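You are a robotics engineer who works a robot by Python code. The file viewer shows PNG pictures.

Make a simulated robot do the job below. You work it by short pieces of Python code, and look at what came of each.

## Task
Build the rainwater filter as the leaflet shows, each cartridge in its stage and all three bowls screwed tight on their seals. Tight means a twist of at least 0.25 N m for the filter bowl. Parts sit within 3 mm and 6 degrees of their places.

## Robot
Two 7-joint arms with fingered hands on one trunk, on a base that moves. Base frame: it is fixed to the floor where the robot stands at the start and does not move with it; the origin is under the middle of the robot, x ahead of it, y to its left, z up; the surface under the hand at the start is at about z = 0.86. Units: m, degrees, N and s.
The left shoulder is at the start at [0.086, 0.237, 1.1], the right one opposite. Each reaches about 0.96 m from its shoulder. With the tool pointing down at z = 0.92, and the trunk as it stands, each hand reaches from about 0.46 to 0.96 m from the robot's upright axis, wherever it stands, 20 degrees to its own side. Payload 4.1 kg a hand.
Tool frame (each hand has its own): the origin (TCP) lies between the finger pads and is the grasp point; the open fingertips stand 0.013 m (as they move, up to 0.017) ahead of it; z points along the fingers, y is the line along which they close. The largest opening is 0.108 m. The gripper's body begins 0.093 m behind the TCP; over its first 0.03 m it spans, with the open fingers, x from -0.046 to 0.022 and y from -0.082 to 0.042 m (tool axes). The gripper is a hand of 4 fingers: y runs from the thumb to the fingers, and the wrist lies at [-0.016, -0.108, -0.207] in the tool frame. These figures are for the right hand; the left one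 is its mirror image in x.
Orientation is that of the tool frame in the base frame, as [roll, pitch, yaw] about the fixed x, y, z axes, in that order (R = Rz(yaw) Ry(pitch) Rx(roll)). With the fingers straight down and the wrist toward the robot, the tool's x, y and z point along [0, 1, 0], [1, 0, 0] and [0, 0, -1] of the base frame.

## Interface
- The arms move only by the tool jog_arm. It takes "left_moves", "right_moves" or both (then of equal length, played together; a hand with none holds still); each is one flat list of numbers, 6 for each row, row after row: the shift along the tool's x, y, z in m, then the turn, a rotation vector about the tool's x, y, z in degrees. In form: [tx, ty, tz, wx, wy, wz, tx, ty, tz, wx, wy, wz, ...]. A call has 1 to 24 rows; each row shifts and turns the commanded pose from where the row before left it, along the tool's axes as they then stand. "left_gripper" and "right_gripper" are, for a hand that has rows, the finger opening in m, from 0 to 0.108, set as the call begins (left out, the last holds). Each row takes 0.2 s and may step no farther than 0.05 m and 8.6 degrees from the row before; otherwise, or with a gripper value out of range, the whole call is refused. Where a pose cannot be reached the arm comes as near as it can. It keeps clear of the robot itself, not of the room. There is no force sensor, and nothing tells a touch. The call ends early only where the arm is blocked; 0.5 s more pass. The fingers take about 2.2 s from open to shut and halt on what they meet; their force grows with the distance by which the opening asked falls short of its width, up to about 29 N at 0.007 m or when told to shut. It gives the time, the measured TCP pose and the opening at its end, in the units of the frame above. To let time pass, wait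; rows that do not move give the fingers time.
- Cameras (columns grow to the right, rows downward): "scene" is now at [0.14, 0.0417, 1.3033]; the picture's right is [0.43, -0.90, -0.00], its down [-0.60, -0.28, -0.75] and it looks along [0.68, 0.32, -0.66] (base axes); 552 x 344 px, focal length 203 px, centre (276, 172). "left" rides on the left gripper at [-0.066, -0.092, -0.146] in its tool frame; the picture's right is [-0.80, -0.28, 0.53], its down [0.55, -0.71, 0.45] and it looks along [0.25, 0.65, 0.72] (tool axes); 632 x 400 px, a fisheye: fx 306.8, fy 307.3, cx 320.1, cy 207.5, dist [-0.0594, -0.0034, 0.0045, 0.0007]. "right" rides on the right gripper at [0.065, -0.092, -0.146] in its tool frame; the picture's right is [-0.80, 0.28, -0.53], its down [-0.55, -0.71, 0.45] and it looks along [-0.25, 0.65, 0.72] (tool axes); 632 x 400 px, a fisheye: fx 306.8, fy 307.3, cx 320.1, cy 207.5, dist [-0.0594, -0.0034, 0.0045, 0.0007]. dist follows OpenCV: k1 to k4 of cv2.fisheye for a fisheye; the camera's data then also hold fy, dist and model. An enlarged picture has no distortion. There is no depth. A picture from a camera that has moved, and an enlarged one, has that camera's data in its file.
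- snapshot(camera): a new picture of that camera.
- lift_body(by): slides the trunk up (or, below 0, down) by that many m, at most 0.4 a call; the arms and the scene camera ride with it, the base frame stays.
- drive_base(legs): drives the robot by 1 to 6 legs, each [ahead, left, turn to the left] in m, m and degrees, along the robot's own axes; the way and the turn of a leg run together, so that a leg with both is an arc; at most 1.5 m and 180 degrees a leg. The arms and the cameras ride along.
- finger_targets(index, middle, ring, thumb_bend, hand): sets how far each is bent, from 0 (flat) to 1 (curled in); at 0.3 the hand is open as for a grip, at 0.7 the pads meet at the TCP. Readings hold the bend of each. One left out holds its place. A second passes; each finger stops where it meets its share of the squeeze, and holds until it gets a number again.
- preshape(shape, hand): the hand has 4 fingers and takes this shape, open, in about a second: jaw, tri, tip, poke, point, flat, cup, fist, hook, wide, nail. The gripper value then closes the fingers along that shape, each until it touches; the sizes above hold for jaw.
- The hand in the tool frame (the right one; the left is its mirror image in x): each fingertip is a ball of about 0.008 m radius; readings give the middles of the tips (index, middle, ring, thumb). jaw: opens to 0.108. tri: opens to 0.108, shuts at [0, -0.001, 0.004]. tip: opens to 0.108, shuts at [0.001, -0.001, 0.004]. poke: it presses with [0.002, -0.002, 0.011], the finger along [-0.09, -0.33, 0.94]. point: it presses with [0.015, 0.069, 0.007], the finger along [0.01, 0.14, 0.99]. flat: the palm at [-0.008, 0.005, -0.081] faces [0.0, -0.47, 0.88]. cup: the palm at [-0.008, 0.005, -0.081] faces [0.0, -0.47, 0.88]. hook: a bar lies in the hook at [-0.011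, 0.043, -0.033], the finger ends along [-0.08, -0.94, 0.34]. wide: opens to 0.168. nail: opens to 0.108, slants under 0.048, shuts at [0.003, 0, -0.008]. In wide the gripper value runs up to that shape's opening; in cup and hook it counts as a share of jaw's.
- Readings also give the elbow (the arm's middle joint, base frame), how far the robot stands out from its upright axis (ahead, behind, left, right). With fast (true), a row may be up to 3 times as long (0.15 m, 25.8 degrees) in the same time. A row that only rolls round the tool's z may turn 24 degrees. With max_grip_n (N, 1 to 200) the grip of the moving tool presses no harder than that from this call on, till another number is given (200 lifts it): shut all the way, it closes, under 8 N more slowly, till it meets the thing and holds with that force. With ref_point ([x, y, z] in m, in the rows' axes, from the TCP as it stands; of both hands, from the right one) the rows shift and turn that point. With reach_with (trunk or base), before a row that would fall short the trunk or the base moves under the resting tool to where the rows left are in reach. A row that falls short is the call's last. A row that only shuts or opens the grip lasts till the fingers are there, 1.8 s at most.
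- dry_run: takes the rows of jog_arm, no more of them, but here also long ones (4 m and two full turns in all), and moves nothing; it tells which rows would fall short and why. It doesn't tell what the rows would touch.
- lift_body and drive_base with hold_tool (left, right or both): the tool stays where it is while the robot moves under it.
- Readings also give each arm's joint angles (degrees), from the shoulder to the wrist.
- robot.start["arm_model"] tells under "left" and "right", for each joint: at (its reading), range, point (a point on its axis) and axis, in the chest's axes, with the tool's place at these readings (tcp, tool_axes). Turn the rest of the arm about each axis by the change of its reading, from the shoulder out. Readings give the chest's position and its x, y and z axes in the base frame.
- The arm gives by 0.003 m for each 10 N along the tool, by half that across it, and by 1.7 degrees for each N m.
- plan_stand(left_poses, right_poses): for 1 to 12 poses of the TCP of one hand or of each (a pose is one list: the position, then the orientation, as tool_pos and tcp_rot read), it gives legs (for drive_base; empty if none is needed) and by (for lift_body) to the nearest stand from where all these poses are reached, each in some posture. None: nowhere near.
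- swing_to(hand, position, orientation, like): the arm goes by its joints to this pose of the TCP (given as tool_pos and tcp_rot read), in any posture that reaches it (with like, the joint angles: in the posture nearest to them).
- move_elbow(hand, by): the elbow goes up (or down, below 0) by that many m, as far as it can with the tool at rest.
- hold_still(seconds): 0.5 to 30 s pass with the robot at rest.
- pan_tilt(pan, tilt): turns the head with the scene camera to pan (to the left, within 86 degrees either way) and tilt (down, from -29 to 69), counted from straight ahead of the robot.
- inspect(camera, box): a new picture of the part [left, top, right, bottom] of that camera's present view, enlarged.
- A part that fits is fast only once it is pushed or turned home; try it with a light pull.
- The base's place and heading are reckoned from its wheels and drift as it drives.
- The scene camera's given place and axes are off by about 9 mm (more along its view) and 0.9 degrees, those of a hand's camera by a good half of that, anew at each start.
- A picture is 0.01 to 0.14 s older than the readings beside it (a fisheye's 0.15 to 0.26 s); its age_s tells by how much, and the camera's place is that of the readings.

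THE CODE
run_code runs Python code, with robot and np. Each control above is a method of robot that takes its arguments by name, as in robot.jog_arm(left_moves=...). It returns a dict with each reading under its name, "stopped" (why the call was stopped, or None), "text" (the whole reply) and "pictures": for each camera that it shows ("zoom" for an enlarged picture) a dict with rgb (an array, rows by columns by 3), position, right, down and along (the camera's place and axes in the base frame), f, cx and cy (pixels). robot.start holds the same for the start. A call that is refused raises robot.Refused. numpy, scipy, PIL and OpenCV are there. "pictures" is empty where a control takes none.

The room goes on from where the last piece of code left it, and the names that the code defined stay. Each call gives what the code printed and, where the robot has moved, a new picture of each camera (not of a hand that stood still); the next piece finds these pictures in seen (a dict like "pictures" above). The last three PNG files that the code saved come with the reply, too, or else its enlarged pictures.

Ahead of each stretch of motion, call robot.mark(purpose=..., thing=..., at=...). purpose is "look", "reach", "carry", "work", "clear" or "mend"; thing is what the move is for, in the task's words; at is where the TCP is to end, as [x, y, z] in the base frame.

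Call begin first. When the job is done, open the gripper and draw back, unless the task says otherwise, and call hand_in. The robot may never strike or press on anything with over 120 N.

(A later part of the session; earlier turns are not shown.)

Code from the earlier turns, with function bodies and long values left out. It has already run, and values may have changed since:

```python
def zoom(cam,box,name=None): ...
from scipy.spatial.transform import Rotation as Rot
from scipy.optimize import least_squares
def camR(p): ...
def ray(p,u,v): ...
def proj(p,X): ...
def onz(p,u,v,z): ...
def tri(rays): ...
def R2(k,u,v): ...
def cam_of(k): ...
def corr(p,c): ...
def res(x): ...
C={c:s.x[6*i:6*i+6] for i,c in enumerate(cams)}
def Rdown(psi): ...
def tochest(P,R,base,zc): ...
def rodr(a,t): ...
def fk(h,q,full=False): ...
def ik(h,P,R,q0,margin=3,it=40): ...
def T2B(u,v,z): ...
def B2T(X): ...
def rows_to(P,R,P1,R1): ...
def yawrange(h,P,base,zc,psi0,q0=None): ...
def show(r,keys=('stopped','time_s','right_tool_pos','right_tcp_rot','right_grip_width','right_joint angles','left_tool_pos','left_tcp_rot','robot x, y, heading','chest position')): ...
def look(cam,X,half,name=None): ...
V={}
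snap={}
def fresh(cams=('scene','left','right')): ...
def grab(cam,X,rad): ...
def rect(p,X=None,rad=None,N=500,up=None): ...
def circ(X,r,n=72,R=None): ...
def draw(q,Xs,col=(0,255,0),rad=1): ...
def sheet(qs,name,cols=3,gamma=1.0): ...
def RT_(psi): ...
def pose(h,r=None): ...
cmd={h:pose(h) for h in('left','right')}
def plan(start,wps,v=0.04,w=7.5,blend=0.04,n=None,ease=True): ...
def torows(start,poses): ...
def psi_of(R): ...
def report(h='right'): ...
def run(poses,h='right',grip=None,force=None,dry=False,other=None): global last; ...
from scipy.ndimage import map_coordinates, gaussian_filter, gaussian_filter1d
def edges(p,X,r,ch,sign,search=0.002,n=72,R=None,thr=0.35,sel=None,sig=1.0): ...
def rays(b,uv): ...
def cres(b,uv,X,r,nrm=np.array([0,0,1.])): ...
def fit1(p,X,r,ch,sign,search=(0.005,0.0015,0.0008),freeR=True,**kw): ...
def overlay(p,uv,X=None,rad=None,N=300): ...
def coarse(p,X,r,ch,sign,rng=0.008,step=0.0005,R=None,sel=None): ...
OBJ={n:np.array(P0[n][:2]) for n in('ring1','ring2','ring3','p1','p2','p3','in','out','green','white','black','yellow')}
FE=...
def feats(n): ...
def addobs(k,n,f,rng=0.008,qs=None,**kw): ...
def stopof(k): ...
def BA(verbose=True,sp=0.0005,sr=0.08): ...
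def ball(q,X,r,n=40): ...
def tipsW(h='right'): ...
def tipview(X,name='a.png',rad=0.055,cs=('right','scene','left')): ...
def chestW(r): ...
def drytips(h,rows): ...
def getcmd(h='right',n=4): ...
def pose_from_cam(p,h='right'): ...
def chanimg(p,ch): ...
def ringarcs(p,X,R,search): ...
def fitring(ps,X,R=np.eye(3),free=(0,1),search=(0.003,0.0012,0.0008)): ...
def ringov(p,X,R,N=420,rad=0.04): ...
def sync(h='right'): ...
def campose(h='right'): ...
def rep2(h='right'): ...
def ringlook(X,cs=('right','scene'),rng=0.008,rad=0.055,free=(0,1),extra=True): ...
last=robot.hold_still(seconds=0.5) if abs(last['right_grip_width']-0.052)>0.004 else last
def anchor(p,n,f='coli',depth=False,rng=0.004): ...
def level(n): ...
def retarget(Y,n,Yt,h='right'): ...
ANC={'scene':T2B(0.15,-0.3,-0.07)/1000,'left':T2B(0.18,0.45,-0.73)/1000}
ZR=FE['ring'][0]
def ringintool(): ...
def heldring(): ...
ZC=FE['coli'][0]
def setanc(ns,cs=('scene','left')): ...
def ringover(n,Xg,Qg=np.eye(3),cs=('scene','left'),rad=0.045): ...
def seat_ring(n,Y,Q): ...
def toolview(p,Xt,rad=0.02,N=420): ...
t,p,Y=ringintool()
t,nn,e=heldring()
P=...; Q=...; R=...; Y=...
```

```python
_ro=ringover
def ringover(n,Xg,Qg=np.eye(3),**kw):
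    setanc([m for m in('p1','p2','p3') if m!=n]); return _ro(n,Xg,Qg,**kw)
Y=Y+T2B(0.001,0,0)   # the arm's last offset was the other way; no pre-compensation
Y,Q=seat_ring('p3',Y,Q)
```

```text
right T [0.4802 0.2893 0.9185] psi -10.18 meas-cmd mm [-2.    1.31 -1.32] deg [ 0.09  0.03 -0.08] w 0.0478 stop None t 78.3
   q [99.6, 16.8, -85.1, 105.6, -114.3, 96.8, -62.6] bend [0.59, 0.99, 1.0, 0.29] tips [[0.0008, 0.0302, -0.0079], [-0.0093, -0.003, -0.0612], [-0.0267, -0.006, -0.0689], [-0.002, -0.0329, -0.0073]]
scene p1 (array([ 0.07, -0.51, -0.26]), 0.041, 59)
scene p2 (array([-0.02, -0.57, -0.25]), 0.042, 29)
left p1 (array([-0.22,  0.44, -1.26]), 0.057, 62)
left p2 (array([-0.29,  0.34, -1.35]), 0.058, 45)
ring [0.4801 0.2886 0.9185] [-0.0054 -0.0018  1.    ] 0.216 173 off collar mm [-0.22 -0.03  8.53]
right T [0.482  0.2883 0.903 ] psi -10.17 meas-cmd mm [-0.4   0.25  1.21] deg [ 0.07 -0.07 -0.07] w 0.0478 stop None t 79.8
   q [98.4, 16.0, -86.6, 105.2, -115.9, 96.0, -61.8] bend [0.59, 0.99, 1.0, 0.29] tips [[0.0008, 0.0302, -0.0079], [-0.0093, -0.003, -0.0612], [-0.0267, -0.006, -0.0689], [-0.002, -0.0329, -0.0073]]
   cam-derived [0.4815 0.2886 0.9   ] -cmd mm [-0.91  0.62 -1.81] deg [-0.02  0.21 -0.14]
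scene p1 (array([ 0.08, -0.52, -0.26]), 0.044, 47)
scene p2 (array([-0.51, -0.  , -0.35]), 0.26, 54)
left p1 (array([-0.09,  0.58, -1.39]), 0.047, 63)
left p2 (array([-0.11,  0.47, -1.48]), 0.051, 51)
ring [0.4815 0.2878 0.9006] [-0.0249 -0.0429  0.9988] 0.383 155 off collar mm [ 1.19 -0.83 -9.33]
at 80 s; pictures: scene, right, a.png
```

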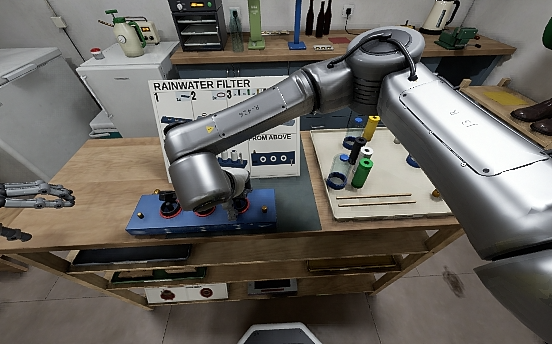

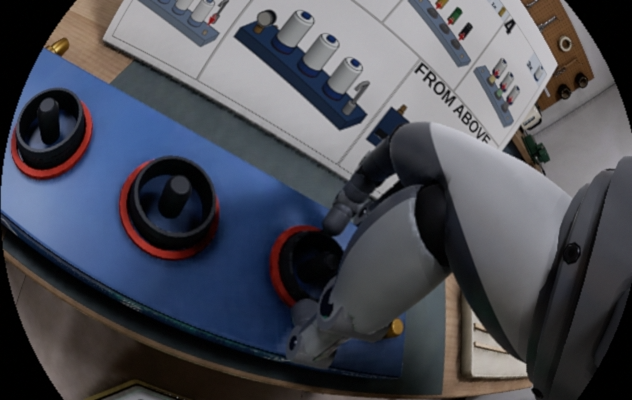

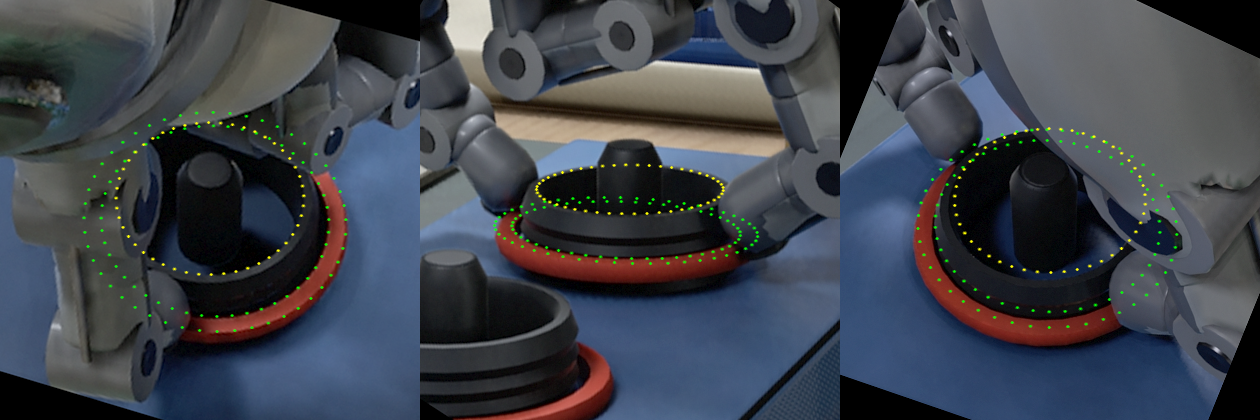

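```python
P,R=cmd['right']
robot.mark(purpose="clear",thing="third seal",at=[float(P[0]),float(P[1]),0.96])
run([(P,R)],grip=0.057,force=200)
run(plan(cmd['right'],[(P+[0,0,0.06],RT_(-10))],v=0.025))
ZT=FE['hole'][0]; RY=RT_(-15); G=np.r_[OBJ['yellow'],0]-RY@[-0.001,0.0,0]
robot.mark(purpose="reach",thing="yellow cartridge",at=[float(G[0]),float(G[1]),float(ZT-0.016)])
last=robot.preshape(shape='tri',hand='right')
pp=plan(cmd['right'],[(T2B(0.53,0.08,1.03),RT_(-12)),(G+[0,0,1.035],RY),(G+[0,0,ZT+0.03],RY)],v=0.046,blend=0.035); print(len(pp))
run(pp,grip=0.056); rep2(); fresh()
sheet([rect(grab('left',np.r_[OBJ[n],0.9],0.04),N=420) for n in('p1','p2','p3')]+[rect(grab('scene',np.r_[OBJ[n],0.9],0.04),N=420) for n in('p1','p2','p3')],'a.png',3,gamma=0.7)
```

```text
right T [0.4821 0.2881 0.9031] psi -10.17 meas-cmd mm [-0.32  0.13  1.31] deg [ 0.07 -0.07 -0.07] w 0.0566 stop None t 81.2
   q [98.4, 16.0, -86.6, 105.3, -115.9, 96.0, -61.8] bend [0.52, 0.93, 0.95, 0.35] tips [[-0.0003, 0.0363, -0.0033], [-0.009, -0.0039, -0.0513], [-0.0273, -0.0068, -0.0599], [-0.004, -0.0365, -0.0053]]
right T [0.4834 0.2888 0.9622] psi -10.10 meas-cmd mm [0.95 0.77 0.41] deg [-0.05  0.31 -0.1 ] w 0.0565 stop None t 82.6
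   q [102.0, 21.1, -81.4, 109.6, -113.1, 96.1, -61.0] bend [0.52, 0.93, 0.95, 0.35] tips [[-0.0003, 0.0363, -0.0033], [-0.009, -0.0039, -0.0513], [-0.027, -0.0078, -0.0602], [-0.004, -0.0365, -0.0053]]
16
right T [ 0.7833 -0.174   0.9876] psi -14.80 meas-cmd mm [-2.98  2.39 -1.33] deg [-0.14  0.24  0.2 ] w 0.0565 stop None t 87.2
   q [83.9, 67.9, -81.1, 73.4, -104.1, 57.9, -135.3] bend [0.49, 0.49, 0.95, 0.49] tips [[0.0087, 0.0349, 0.0039], [-0.0103, 0.0359, 0.0041], [-0.0275, -0.0084, -0.059], [-0.004, -0.036, 0.0032]]
   cam-derived [ 0.783  -0.1738  0.9871] -cmd mm [-3.28  2.59 -1.79] deg [-0.01  0.38  0.23]
at 87 s; pictures: scene, right, a.png
```

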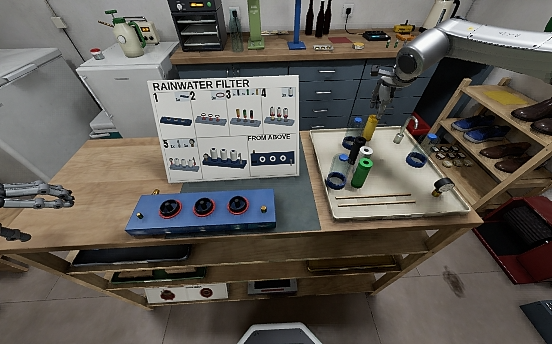

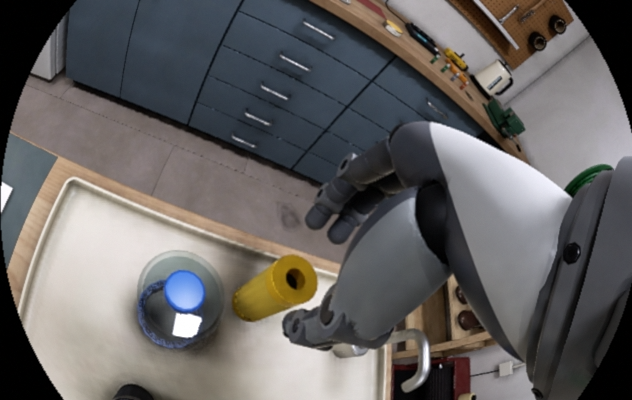

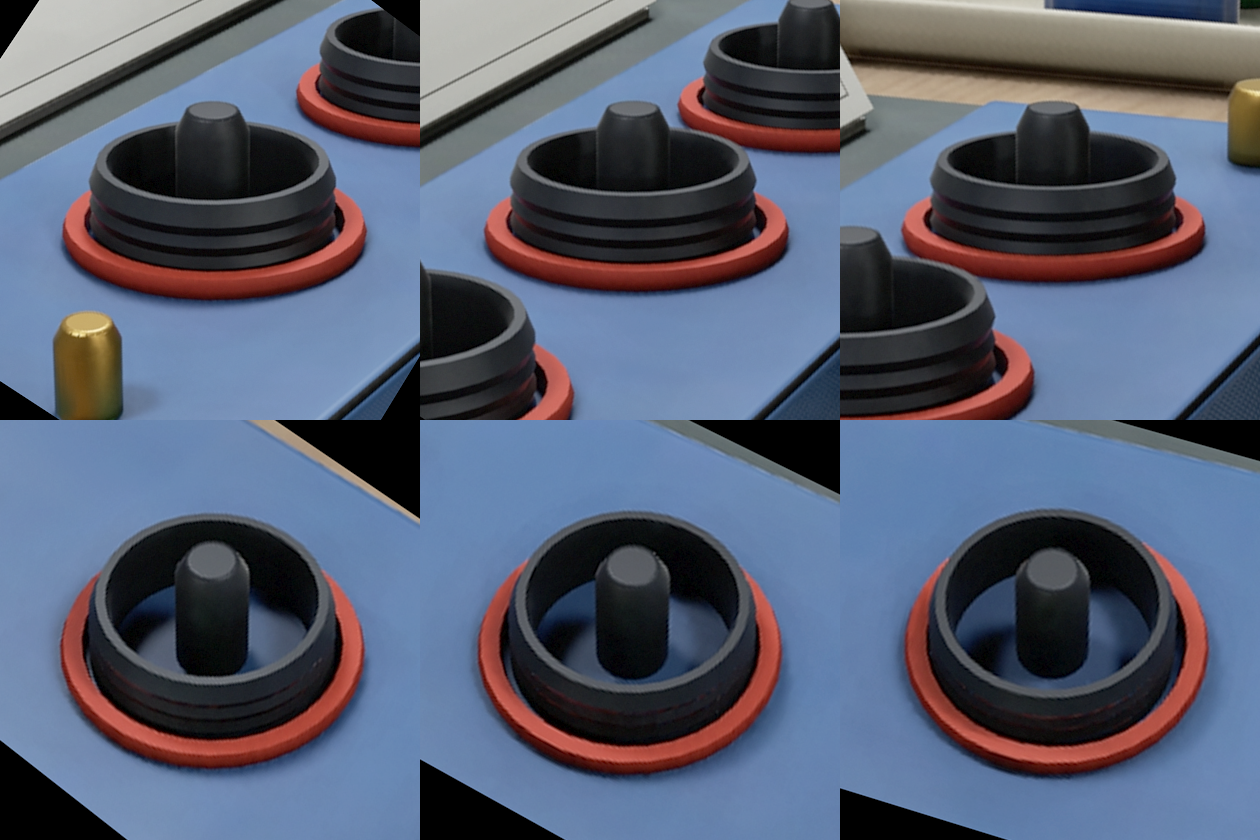

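```python
def fitcirc(p,X,rs,R=np.eye(3),free=(0,1,2),search=(0.0015,0.0008,0.0006),sel=None):
    """rs: list of (radius, channel, sign[, dz]); free: x,y,z,tilt x,tilt y"""
    X=np.array(X,float); free=list(free); ps=p if isinstance(p,list) else [p]
    for sr in search:
        arcs=[]
        for p in ps:
            b=corr(p,C[p['cam']])
            for c in rs:
                dz=c[3] if len(c)>3 else 0; uv=edges(p,X+R[:,2]*dz,c[0],c[1],c[2],sr,R=R,sel=sel)
                if len(uv): arcs.append((b,uv,c[0],dz))
        def un(x):
            d=np.zeros(5); d[free]=x; return X+d[:3],Rot.from_rotvec([d[3]*30,d[4]*30,0]).as_matrix()@R
        def f(x):
            Y,Q=un(x); return np.concatenate([cres(b,uv,Y+Q[:,2]*dz,r,Q[:,2]) for b,uv,r,dz in arcs])*1000
        s=least_squares(f,np.zeros(len(free)),loss='cauchy',f_scale=0.15,x_scale=0.001); X,R=un(s.x)
    return X,R,round(float(np.median(np.abs(s.fun))),3),len(s.fun)
for k,n,ch in(('B_right_green','green','grn'),('C_right_green','green','grn'),('A_scene_green','green','grn'),('A_scene_yellow','yellow','lum'),('B_right_white','white','lum')):
    X,r,uv,e=fit1(V[k],coarse(V[k],np.r_[OBJ[n],ZT],0.0075,'llum',1,0.004),0.0075,'llum',1,search=(0.001,0.0006))
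    X2,r2,uv,e2=fit1(V[k],X,0.0175*r/0.0075,ch,-1,search=(0.001,0.0006)); print(k,r,r2,r2/r*0.0075,len(uv),e2)
CH={'yellow':'yel','green':'grn','black':'llum'}
def carttop(n,Xg=None):
    snap['right']=robot.snapshot(camera='right')['pictures']['right']; P,R=pose_from_cam(snap['right'])
    X=np.r_[OBJ[n],ZT] if Xg is None else Xg; p=grab('right',X,0.027); X=coarse(p,X,0.0075,'llum',1,0.006)
    X,Q,e,k=fitcirc(p,X,[(0.0075,'llum',1)],free=(0,1))
    print(n,'top',B2T(X),'in tool',(R.T@(X-P)*1000).round(1),e,k)
    q=rect(p,X,0.027,500); draw(q,circ(X,0.0075)); draw(q,circ(X,0.0176)); sheet([q],'a.png',1,gamma=0.7)
    return R.T@(X-P)
t=carttop('yellow')
```

```text
B_right_green 0.007775585123177463 0.01807427933585262 0.017433684137136647 72 0.03315251297640535
C_right_green 0.007460194577101575 0.01736496721738388 0.017457621618895993 72 0.04445320569448099
A_scene_green 0.007604774024808592 0.017986482773751613 0.017738675779591283 72 0.06061370623812688
A_scene_yellow 0.007464429138058176 0.017919137051657402 0.018004528598471247 72 0.07806753544228143
B_right_white 0.007769044598125876 0.01810484469691686 0.017477867904070486 43 0.033317183220081856
yellow top [ 0.7857 -0.1755  0.9589] in tool [-1.   3.2 28.2] 0.011 24
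at 87 s; pictures: a.png
```

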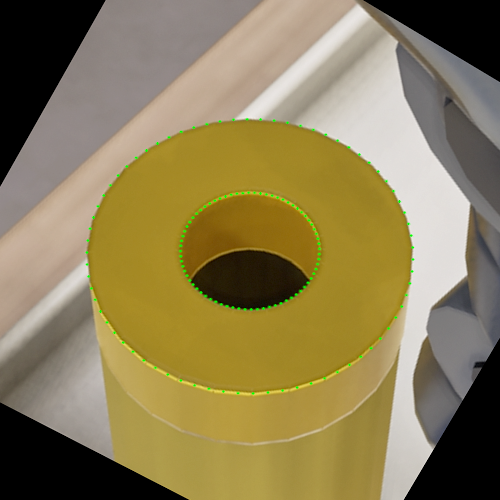

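```python
P,R=cmd['right']; G=P+R@[0,0.002,0]; zg=P[2]-t[2]-0.017
run(plan(cmd['right'],[(np.r_[G[:2],zg],R)],v=0.015)); rep2(); t=carttop('yellow')
P,R=cmd['right']; d=np.array([t[0]+0.001,t[1]+0.0003,0])
run([(P+R@d,R)] if np.linalg.norm(d)>0.0015 else [(P,R)],grip=0.044)
run([cmd['right']],grip=0.0,force=20); t=carttop('yellow')
```

```text
right T [ 0.7862 -0.1764  0.9443] psi -14.80 meas-cmd mm [-2.07  0.52  0.57] deg [-0.17  0.15  0.2 ] w 0.0565 stop None t 88.6
   q [80.4, 66.2, -81.8, 72.1, -106.3, 54.1, -133.9] bend [0.49, 0.49, 0.95, 0.49] tips [[0.0087, 0.0349, 0.0039], [-0.0103, 0.0359, 0.0041], [-0.0275, -0.0084, -0.059], [-0.004, -0.036, 0.0032]]
   cam-derived [ 0.7873 -0.176   0.9433] -cmd mm [-0.95  0.83 -0.39] deg [-0.19  0.36  0.08]
yellow top [ 0.7871 -0.1764  0.9589] in tool [ -0.5  -0.2 -15.6] 0.012 20
right T [ 0.7865 -0.177   0.9438] psi -14.80 meas-cmd mm [-1.7  -0.08  0.07] deg [-0.17  0.15  0.2 ] w 0.0435 stop None t 89.6
   q [80.4, 66.2, -81.8, 72.1, -106.3, 54.1, -133.8] bend [0.54, 0.55, 0.95, 0.54] tips [[0.0088, 0.029, 0.0041], [-0.0103, 0.0293, 0.0039], [-0.0268, -0.008, -0.0595], [-0.0015, -0.0286, 0.0033]]
right T [ 0.7865 -0.177   0.9439] psi -14.80 meas-cmd mm [-1.7  -0.08  0.17] deg [-0.07  0.12  0.2 ] w 0.0302 stop None t 90.9
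   q [80.4, 66.2, -81.8, 72.1, -106.3, 54.1, -133.8] bend [0.6, 0.59, 0.95, 0.58] tips [[0.009, 0.0206, 0.0047], [-0.01, 0.0229, 0.0043], [-0.0268, -0.008, -0.0595], [-0.0014, -0.0231, 0.0029]]
yellow top [ 0.7858 -0.1774  0.9589] in tool [ -1.3  -0.5 -16.2] 0.013 20
at 91 s; pictures: scene, right, a.png
```

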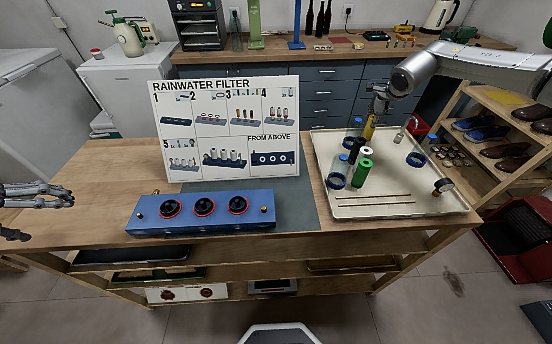

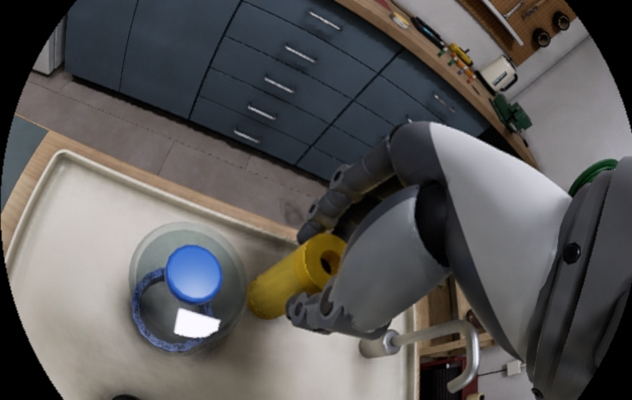

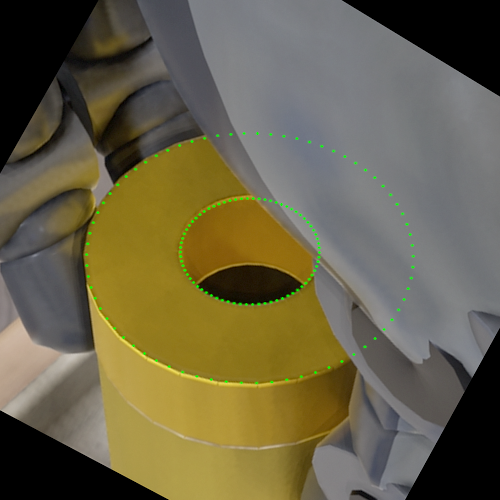

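```python
HC=ZT-(ZR-0.0035); print('cartridge height',HC)
ZP=FE['post'][0]; ZM=ZC-0.0163
tb=np.array([-0.001,-0.0005,t[2]+HC])
P,R0=cmd['right']; R=RT_(15); G=np.r_[OBJ['p1'],ZP+0.008]-R@tb
robot.mark(purpose="carry",thing="yellow cartridge",at=[float(G[0]),float(G[1]),float(ZM+tb[2])])
pp=plan(cmd['right'],[(np.r_[P[:2],1.095],R0),(T2B(0.53,0.06,1.09),RT_(-5)),(G+[0,0,0.055],R),(G,R)],v=0.046,blend=0.04); print(len(pp))
run(pp,dry=True); run(pp); rep2()
def cyledges(p,X,a,r,ss,ch,sign,search,thr=0.3):
    b=corr(p,C[p['cam']]); img=gaussian_filter(chanimg(p,ch),1.0); H,W=img.shape; out=[];gs=[];sd=[]
    for s in ss:
        A=X+a*s; d=A-b['position']; dp=d-a*(d@a); D=np.linalg.norm(dp); dp/=D; e=np.cross(dp,a)
        for side in(-1,1):
            Pt=A+side*e*r*np.sqrt(1-(r/D)**2)-dp*r*r/D
            u0,u1=proj(b,np.array([Pt,Pt+side*e*0.001])); n=u1-u0; sc=np.linalg.norm(n); n/=sc
            L=max(3,search*1000*sc); t=np.arange(-L,L+.01,0.25); q=u0+np.outer(t,n)
            if q.min()<2 or q[:,0].max()>W-2 or q[:,1].max()>H-2: continue
            g=np.gradient(gaussian_filter1d(map_coordinates(img,[q[:,1]-.5,q[:,0]-.5],order=1),2)); g=np.abs(g) if sign==0 else sign*g; k=np.argmax(g)
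            if 0<k<len(t)-1: out.append(q[k]);gs.append(g[k]);sd.append(side)
    if not out: return np.zeros((0,2)),np.zeros(0)
    out=np.array(out);gs=np.array(gs);sd=np.array(sd); m=gs>thr*np.percentile(gs,75); return out[m],sd[m]
def cylres(b,uv,sd,X,a,r):
    d=rays(b,uv); m=np.cross(d,a); m/=np.linalg.norm(m,axis=1)[:,None]; return (b['position']-X)@m.T*1.0-sd*r
def fitcyl(ps,X,a,r,ss,ch,sign,search=(0.005,0.002,0.0008),bottom=None,freeR=False):
    """X: middle of the lower end; bottom=(radius, channel, sign) fits the height from the near arc"""
    X=np.array(X,float); a=np.array(a,float)
    for i,sr in enumerate(search):
        E=[(corr(p,C[p['cam']]),)+cyledges(p,X,a,r,ss[j] if isinstance(ss,list) else ss,ch,sign,sr) for j,p in enumerate(ps)]; E=[e for e in E if len(e[1])]
        def un(x): aa=a+[x[2]*20,x[3]*20,0]; return X+[x[0],x[1],0],aa/np.linalg.norm(aa),r+(x[4] if freeR and i>0 else 0)
        s=least_squares(lambda x:np.r_[np.concatenate([cylres(b,uv,sd,*un(x)) for b,uv,sd in E])*1000,x*10],np.zeros(5),loss='cauchy',f_scale=0.4 if i==0 else 0.15,x_scale=0.001)
        X,a,r=un(s.x)
    e=np.abs(s.fun[:-5]); info=dict(r=round(float(r),5),med=round(float(np.median(e)),3),n=[len(x[1]) for x in E],good=int((e<0.25).sum()))
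    if bottom:
        Rm=level(a).T; zs=[]
        for p in ps:
            b=corr(p,C[p['cam']]); w=X-b['position']; w=w-a*(w@a); w/=np.linalg.norm(w); Xb=X.copy()
            for sr in(0.004,0.001):
                uv=edges(p,Xb,bottom[0],bottom[1],bottom[2],sr,R=Rm,sel=lambda P:(P-Xb)@w<-0.6*bottom[0])
                if len(uv)<5: break
                s=least_squares(lambda x:cres(b,uv,Xb+a*x[0],bottom[0],a)*1000,[0.],loss='cauchy',f_scale=0.2,x_scale=0.001); Xb=Xb+a*s.x[0]
            zs.append(float((Xb-X)@a))
        info['dz']=np.round(zs,4); X=X+a*zs[-1]
    return X,a,info,E
def cylshow(ps,X,a,r,L,Xc,rad,name='a.png',N=630,extra=()):
    qs=[]
    for p in ps:
        q=rect(p,Xc,rad,N); Rm=level(a).T; draw(q,circ(X,r,48,Rm)); draw(q,circ(X+a*L,r,48,Rm))
        e=np.cross(X-q['position'],a); e/=np.linalg.norm(e)
        for sd in(-1,1): draw(q,X+sd*e*r+np.outer(np.linspace(0,L,25),a))
        for c in extra: draw(q,circ(c[0],c[1],36),(255,255,0))
        qs.append(q)
    sheet(qs,name,2,gamma=0.7)
def agrab(c,X,rad):
    p=grab(c,X,rad); p['position']=p['position']-ANC.get(c,0); return p
setanc(('p2','p3')); P,R=campose(); Xb=P+R@tb
ps=[agrab(c,Xb+[0,0,0.02],0.06) for c in('scene','left')]
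X,a,info,E=fitcyl(ps,Xb,[0,0,1],0.0172,np.linspace(0.012,0.06,25),'yel',-1,bottom=(0.0175,'yel',-1),freeR=True)
print(B2T(X),B2T(a),info,'off post mm',(B2T(X-np.r_[OBJ['p1'],ZP])*1000).round(2))
cylshow(ps,X,a,0.0175,HC,Xb+[0,0,0.02],0.06,extra=[(np.r_[OBJ['p1'],ZC],0.02)])
```

```text
cartridge height 0.09452509357095484
23
every row is in reach
right fingertips at the last pose, as now bent (base frame): [[0.377, 0.582, 1.002], [0.388, 0.566, 1.002], [0.368, 0.537, 1.066], [0.343, 0.553, 1.003]]
right T [0.4793 0.4694 1.0056] psi 14.80 meas-cmd mm [ 1.03 -0.19 -0.75] deg [-0.12  0.07 -0.2 ] w 0.0262 stop None t 96.8
   q [111.9, 5.4, -79.0, 84.9, -109.8, 79.6, -88.2] bend [0.62, 0.6, 1.0, 0.6] tips [[0.0098, 0.0198, 0.0034], [-0.01, 0.0219, 0.0042], [-0.0279, -0.0039, -0.0709], [-0.0012, -0.0219, 0.0033]]
   cam-derived [0.4799 0.4701 1.0034] -cmd mm [ 1.59  0.51 -2.92] deg [ 0.04  0.13 -0.15]
scene p2 (array([-0.05, -0.51, -0.24]), 0.04, 66)
scene p3 (array([-0.11, -0.55, -0.19]), 0.043, 58)
left p2 (array([0.44, 0.04, 0.49]), 0.065, 61)
left p3 (array([0.51, 0.07, 0.47]), 0.068, 60)
[0.4809 0.4686 0.9248] [ 0.0002 -0.0151  0.9999] {'r': 0.01771, 'med': 0.031, 'n': [44, 50], 'good': 91, 'dz': array([-0.0008, -0.0003])} off post mm [2.81 0.1  4.77]
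at 97 s; pictures: scene, right, a.png
```

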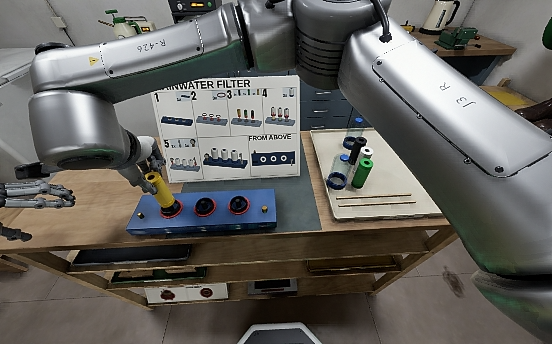

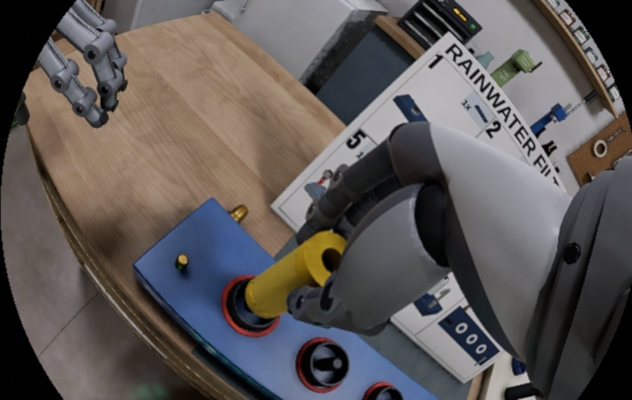

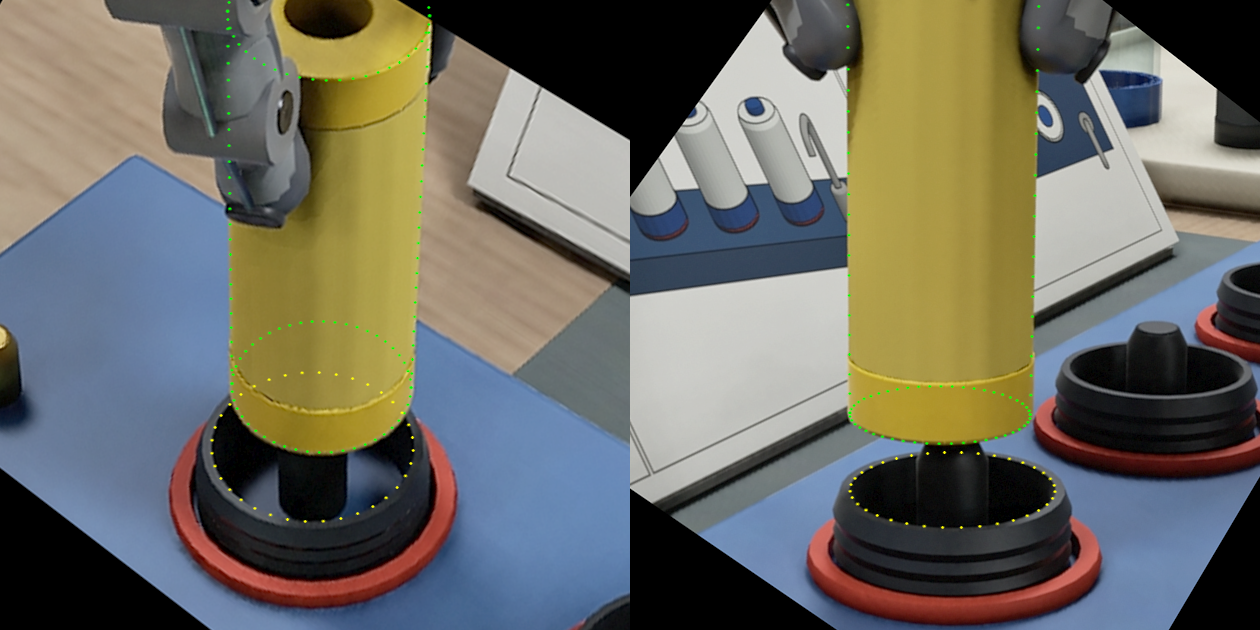

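```python
def cartfit(n,Xb,ch,anc,ss=np.linspace(0.025,0.06,25),bottom=True,a0=(0,0,1),show=True):
    setanc(anc); Xc=Xb+[0,0,0.045]
    ps=[agrab(c,Xc,0.065) for c in('scene','left')]
    X,a,info,E=fitcyl(ps,Xb,a0,0.0177,ss,ch,-1 if ch!='llum' else 1,bottom=(0.0177,ch,-1 if ch!='llum' else 1) if bottom else None)
    Rm=level(a).T; Xt=X+a*HC
    # height from the hole in the top, seen by the scene camera, and the cap's seam
    try:
        Y=coarse(ps[0],Xt,0.0075,'llum',1,0.004); Y,_,e,k=fitcirc(ps[0],Y,[(0.0075,'llum',1)],free=(0,1)); o=corr(ps[0],C['scene'])['position']
        T,er=tri([(o,(Y-o)/np.linalg.norm(Y-o)),(X,a)]); info['top']=round(float(T[2]),4); info['tope']=(e,k,er[0])
    except Exception as ex: info['top']=None
    print(B2T(X),B2T(a),info,'off post mm',(B2T(X-np.r_[OBJ[n],ZP])*1000).round(2))
    if show: cylshow(ps,X,a,0.0177,HC,Xc,0.065,extra=[(np.r_[OBJ[n],ZC],0.02)])
    return X,a,info
tgt=retarget(X,a,np.r_[OBJ['p1'],ZP+0.002]+T2B(0.0005,0,0)); P,R=tgt
run([((cmd['right'][0]+P)/2,R),(P,R),(P+[0,0,-0.003],R),(P+[0,0,-0.007],R),(P+[0,0,-0.012],R)]); rep2()
X,a,info=cartfit('p1',np.r_[OBJ['p1'],ZP-0.01],'yel',('p2','p3'),bottom=False)
```

```text
right T [0.475  0.4711 0.991 ] psi 14.80 meas-cmd mm [-0.97  0.38 -0.55] deg [ 0.11  0.12 -0.2 ] w 0.0273 stop None t 98.3
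   q [111.4, 4.1, -80.0, 84.6, -110.3, 79.6, -87.6] bend [0.62, 0.6, 1.0, 0.6] tips [[0.0098, 0.0198, 0.0034], [-0.01, 0.0219, 0.0042], [-0.0279, -0.0039, -0.0709], [-0.0012, -0.0219, 0.0033]]
   cam-derived [0.4757 0.4705 0.9899] -cmd mm [-0.27 -0.19 -1.64] deg [ 0.04  0.21 -0.15]
scene p2 (array([-0.01, -0.57, -0.24]), 0.058, 63)
scene p3 (array([-0.07, -0.62, -0.18]), 0.045, 58)
left p2 (array([0.49, 0.1 , 0.39]), 0.067, 62)
left p3 (array([0.55, 0.11, 0.39]), 0.065, 60)
[0.4773 0.4681 0.91  ] [-0.0051  0.0057  1.    ] {'r': 0.0177, 'med': 0.02, 'n': [40, 50], 'good': 90, 'top': 1.0057, 'tope': (0.098, 72, 0.0001)} off post mm [ -0.71  -0.34 -10.  ]
at 98 s; pictures: scene, right, a.png
```

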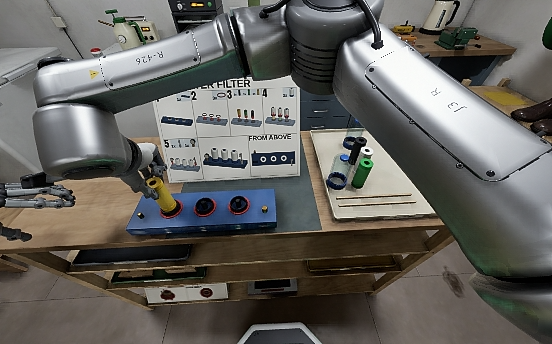

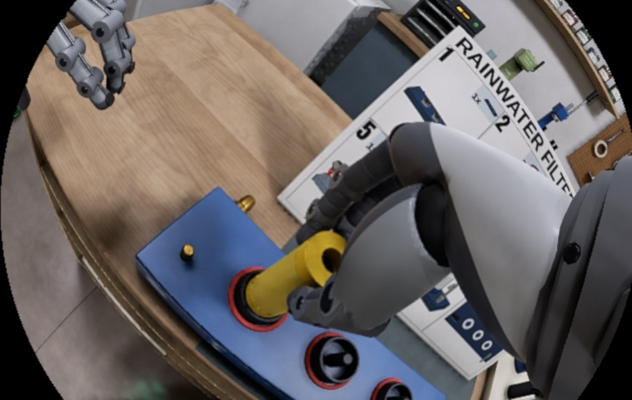

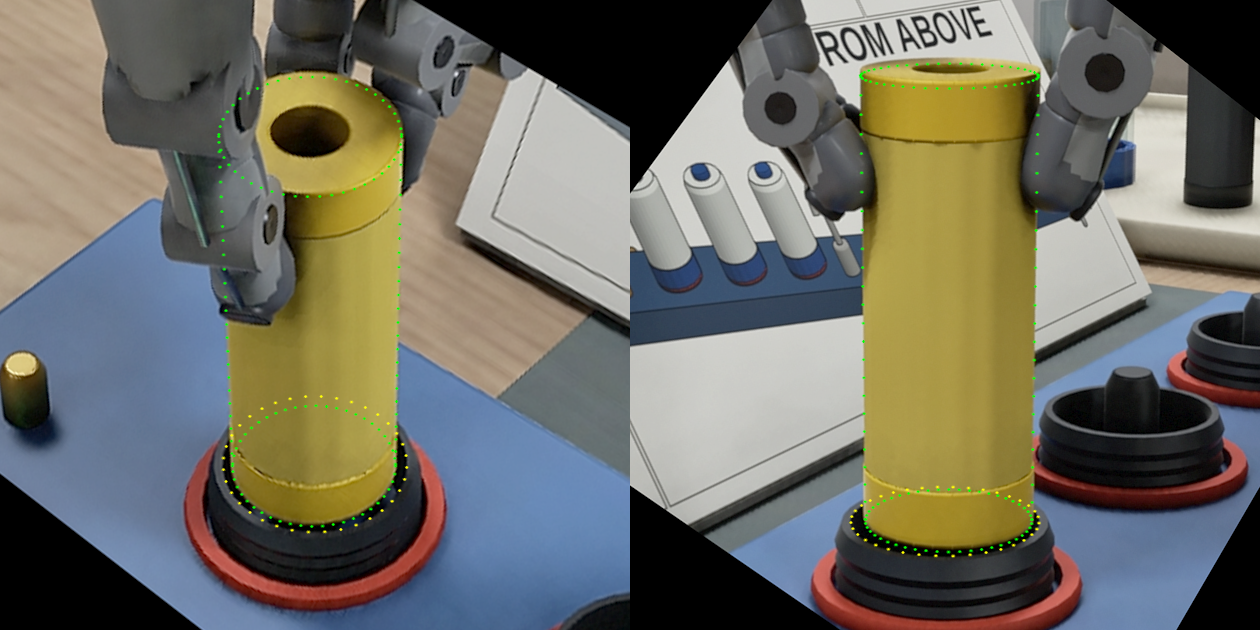

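```python
P,R=cmd['right']; P=P+T2B(0.0006,0.0002,0)
robot.mark(purpose="work",thing="yellow cartridge",at=[float(P[0]),float(P[1]),float(P[2]-0.018)])
run([(P+[0,0,-z],R) for z in(0.005,0.011,0.016,0.0195,0.022)]); rep2()
X,a,info=cartfit('p1',np.r_[OBJ['p1'],ZM],'yel',('p2','p3'),bottom=False)
```

```text
right T [0.4777 0.4718 0.9729] psi 14.80 meas-cmd mm [1.15 0.89 3.35] deg [ 0.11  0.12 -0.2 ] w 0.0276 stop None t 99.8
   q [110.2, 3.2, -81.4, 84.3, -111.7, 78.5, -86.7] bend [0.63, 0.61, 1.0, 0.59] tips [[0.0099, 0.0181, 0.0043], [-0.009, 0.022, 0.003], [-0.0279, -0.0039, -0.0709], [-0.0012, -0.0219, 0.0033]]
   cam-derived [0.4769 0.4719 0.9704] -cmd mm [0.32 0.99 0.88] deg [ 0.12  0.17 -0.11]
scene p2 (array([-0.03, -0.5 , -0.22]), 0.048, 65)
scene p3 (array([-0.09, -0.44, -0.15]), 0.036, 59)
left p2 (array([0.68, 0.27, 0.17]), 0.07, 59)
left p3 (array([0.78, 0.27, 0.17]), 0.066, 59)
[0.4777 0.4689 0.8936] [0.001 0.001 1.   ] {'r': 0.0177, 'med': 0.034, 'n': [39, 46], 'good': 85, 'top': 0.9889, 'tope': (0.09, 72, 0.0)} off post mm [ -0.32   0.42 -26.41]
at 100 s; pictures: scene, right, a.png
```

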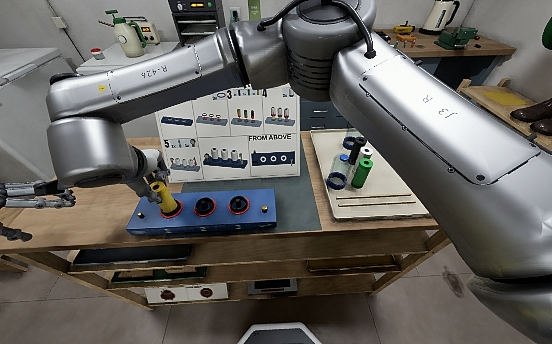

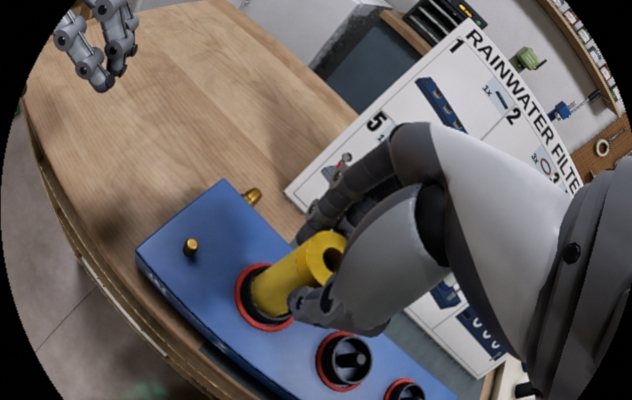

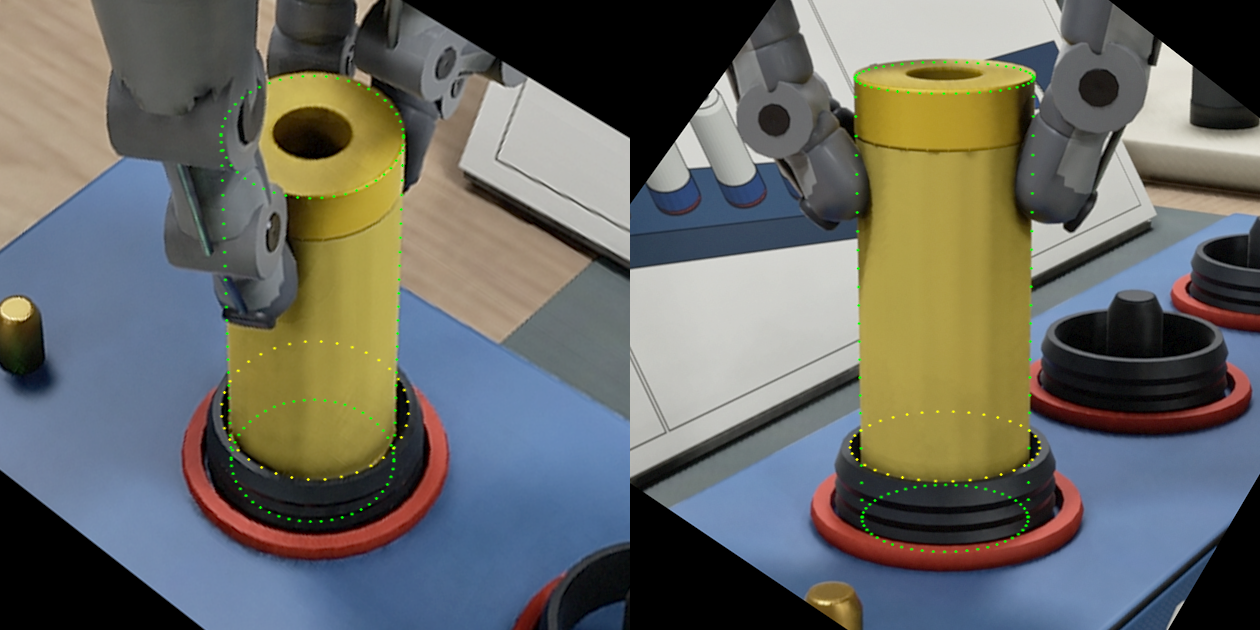

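```python
P,R=cmd['right']
run([(P+[0,0,-z],R) for z in(0.002,0.004)]); rep2()
X,a,info=cartfit('p1',np.r_[OBJ['p1'],ZM],'yel',('p2','p3'),bottom=False,show=False)
Pm=pose('right')[0]; up=Pm[2]-cmd['right'][0][2]; P,R=cmd['right']; print('overtravel',up)
run([(P+[0,0,z],R) for z in(up*0.6,up+0.0015,up+0.003)]); rep2()
X,a,info=cartfit('p1',np.r_[OBJ['p1'],ZM],'yel',('p2','p3'),bottom=False)
```

```text
right T [0.4782 0.4716 0.9714] psi 14.80 meas-cmd mm [1.62 0.69 5.85] deg [ 0.23  0.05 -0.2 ] w 0.0275 stop None t 100.7
   q [110.1, 3.1, -81.5, 84.1, -111.8, 78.4, -86.6] bend [0.63, 0.61, 1.0, 0.6] tips [[0.0099, 0.0181, 0.0043], [-0.0095, 0.0212, 0.003], [-0.0279, -0.0039, -0.0709], [-0.0012, -0.0219, 0.0033]]
   cam-derived [0.4771 0.4717 0.9701] -cmd mm [0.55 0.82 4.5 ] deg [ 0.17  0.14 -0.08]
scene p2 (array([-0.03, -0.55, -0.25]), 0.043, 63)
scene p3 (array([-0.1 , -0.48, -0.17]), 0.035, 59)
left p2 (array([0.53, 0.17, 0.27]), 0.063, 60)
left p3 (array([0.58, 0.16, 0.27]), 0.065, 59)
[0.4778 0.469  0.8936] [ 0.0011 -0.0001  1.    ] {'r': 0.0177, 'med': 0.025, 'n': [38, 46], 'good': 84, 'top': 0.9889, 'tope': (0.086, 72, 0.0)} off post mm [ -0.27   0.58 -26.41]
overtravel 0.005847877890223119
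right T [0.4776 0.4729 0.9738] psi 14.79 meas-cmd mm [ 1.1   2.03 -0.6 ] deg [-0.04  0.28 -0.21] w 0.0269 stop None t 101.8
   q [110.3, 3.3, -81.4, 84.3, -111.4, 78.6, -86.8] bend [0.62, 0.6, 1.0, 0.59] tips [[0.0089, 0.019, 0.0041], [-0.0102, 0.0213, 0.0032], [-0.0279, -0.0039, -0.0709], [-0.0012, -0.0219, 0.0033]]
   cam-derived [0.4767 0.4712 0.9713] -cmd mm [ 0.17  0.33 -3.13] deg [ 0.03  0.35 -0.18]
scene p2 (array([-0.03, -0.58, -0.25]), 0.051, 64)
scene p3 (array([-0.1 , -0.63, -0.2 ]), 0.048, 61)
left p2 (array([0.39, 0.01, 0.5 ]), 0.066, 62)
left p3 (array([0.43, 0.03, 0.48]), 0.069, 60)
[0.4778 0.469  0.8936] [0.0093 0.0019 1.    ] {'r': 0.0177, 'med': 0.034, 'n': [39, 46], 'good': 85, 'top': 0.9885, 'tope': (0.086, 72, 0.0)} off post mm [ -0.27   0.5  -26.41]
at 102 s; pictures: scene, a.png
```

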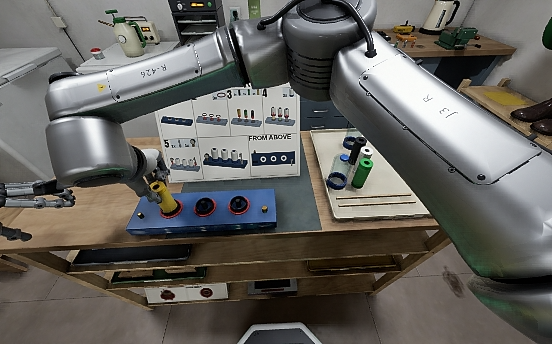

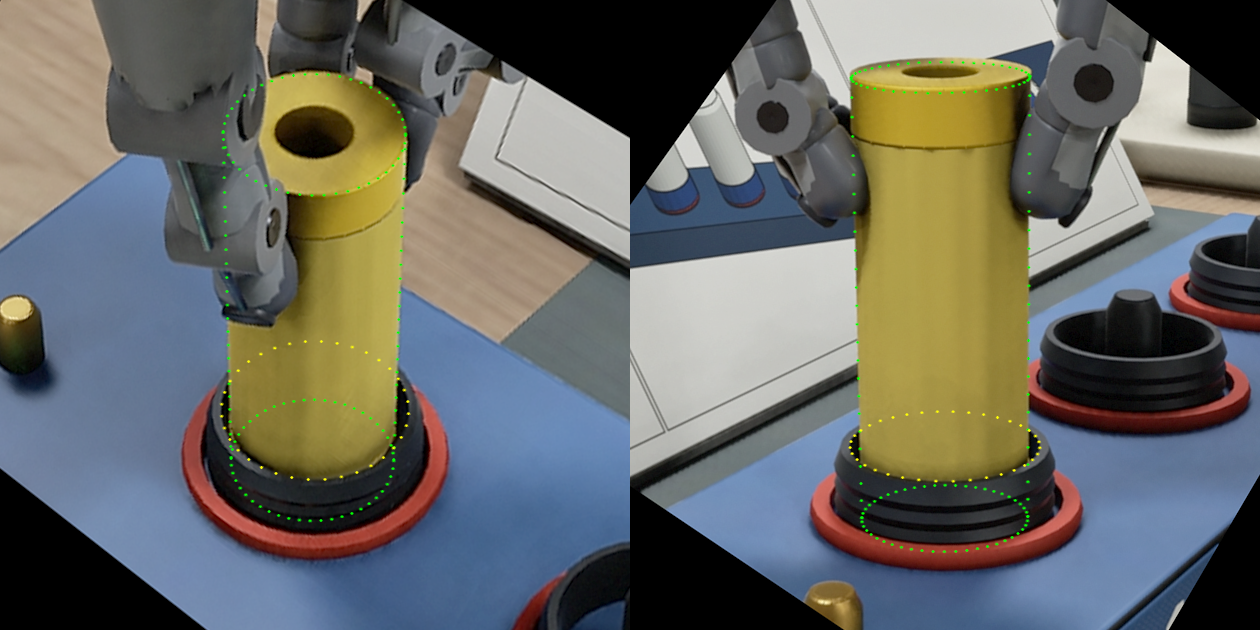

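```python
P,R=cmd['right']
robot.mark(purpose="clear",thing="yellow cartridge",at=[float(P[0]),float(P[1]),1.03])
run([(P,R)],grip=0.046,force=200)
RG=RT_(-150); G=np.r_[OBJ['green'],0]-RG@[-0.001,-0.0003,0]
pp=plan(cmd['right'],[(np.r_[P[:2],1.035],RT_(10)),(T2B(0.50,0.2,1.035),RT_(-70)),(G+[0,0,1.03],RT_(-147)),(G+[0,0,ZT+0.035],RG)],v=0.046,w=8.2,blend=0.025); print(len(pp))
run(pp[:24],dry=True)
q=np.array(last['right_joint angles']); c0,Rc=chestW(last)
for P_,R_ in pp:
    q,e=ik('right',Rc.T@(P_-c0),Rc.T@R_,q)
print(q.round(),e,B2T(c0+Rc@fk('right',q,True)[2][3]))
```

```text
right T [0.4776 0.4728 0.9736] psi 14.79 meas-cmd mm [ 1.08  1.94 -0.8 ] deg [-0.04  0.28 -0.21] w 0.0461 stop None t 103.4
   q [110.3, 3.3, -81.4, 84.3, -111.4, 78.6, -86.8] bend [0.53, 0.53, 0.95, 0.54] tips [[0.0102, 0.0306, 0.0034], [-0.0095, 0.0314, 0.0044], [-0.0271, -0.0068, -0.0609], [-0.0025, -0.0315, 0.0032]]
23
every row is in reach
right fingertips at the last pose, as now bent (base frame): [[0.548, 0.027, 0.99], [0.534, 0.042, 0.99], [0.551, 0.08, 1.054], [0.585, 0.078, 0.991]]
[  97.   57. -102.   83.  -64.  109.   10.] 0.0006012728710812184 [ 0.4254 -0.2343  1.2851]
at 103 s; pictures: scene, right
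```

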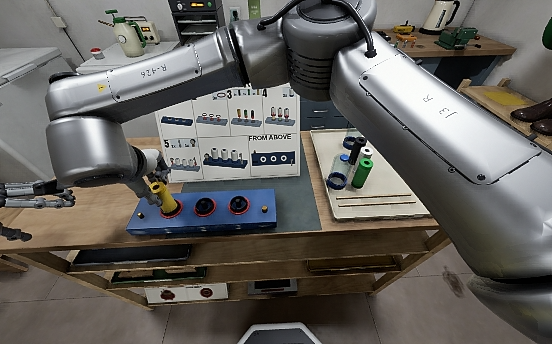

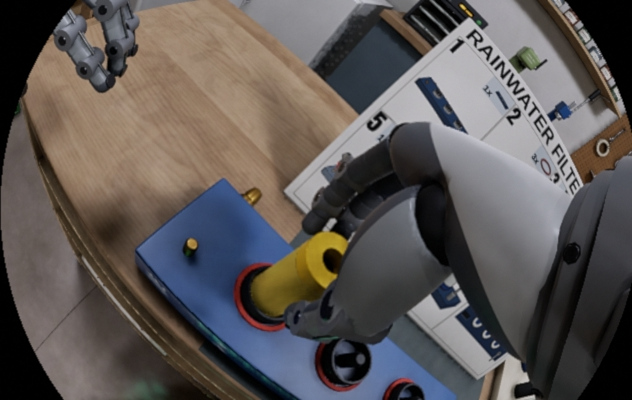

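```python
robot.mark(purpose="reach",thing="green cartridge",at=[float(G[0]),float(G[1]),float(ZT-0.016)])
run(pp); rep2(); t=carttop('green')
fresh(); V['G_right_bA']=grab('right',T2B(0.572,-0.007,0.93),0.07)
sheet([rect(grab('scene',np.r_[OBJ['green'],0.96],0.1),N=630),rect(grab('left',np.r_[OBJ['green'],0.96],0.1),N=630)],'b.png',2,gamma=0.7)
```

```text
right T [ 0.5596 -0.0734  0.9936] psi -150.20 meas-cmd mm [-3.55 -2.25 -0.33] deg [-0.19  0.12 -0.2 ] w 0.0461 stop None t 108.4
   q [108.3, 55.2, -119.6, 85.7, -55.7, 99.5, 5.7] bend [0.53, 0.53, 0.95, 0.54] tips [[0.0102, 0.0306, 0.0034], [-0.0095, 0.0314, 0.0044], [-0.0271, -0.0068, -0.0609], [-0.0025, -0.0315, 0.0032]]
   cam-derived [ 0.5604 -0.0742  0.9917] -cmd mm [-2.77 -3.   -2.26] deg [-0.14 -0.1  -0.29]
green top [ 0.5683 -0.0738  0.9589] in tool [ 3.5 -7.  32.8] 0.097 55
at 108 s; pictures: scene, right, a.png, b.png
```

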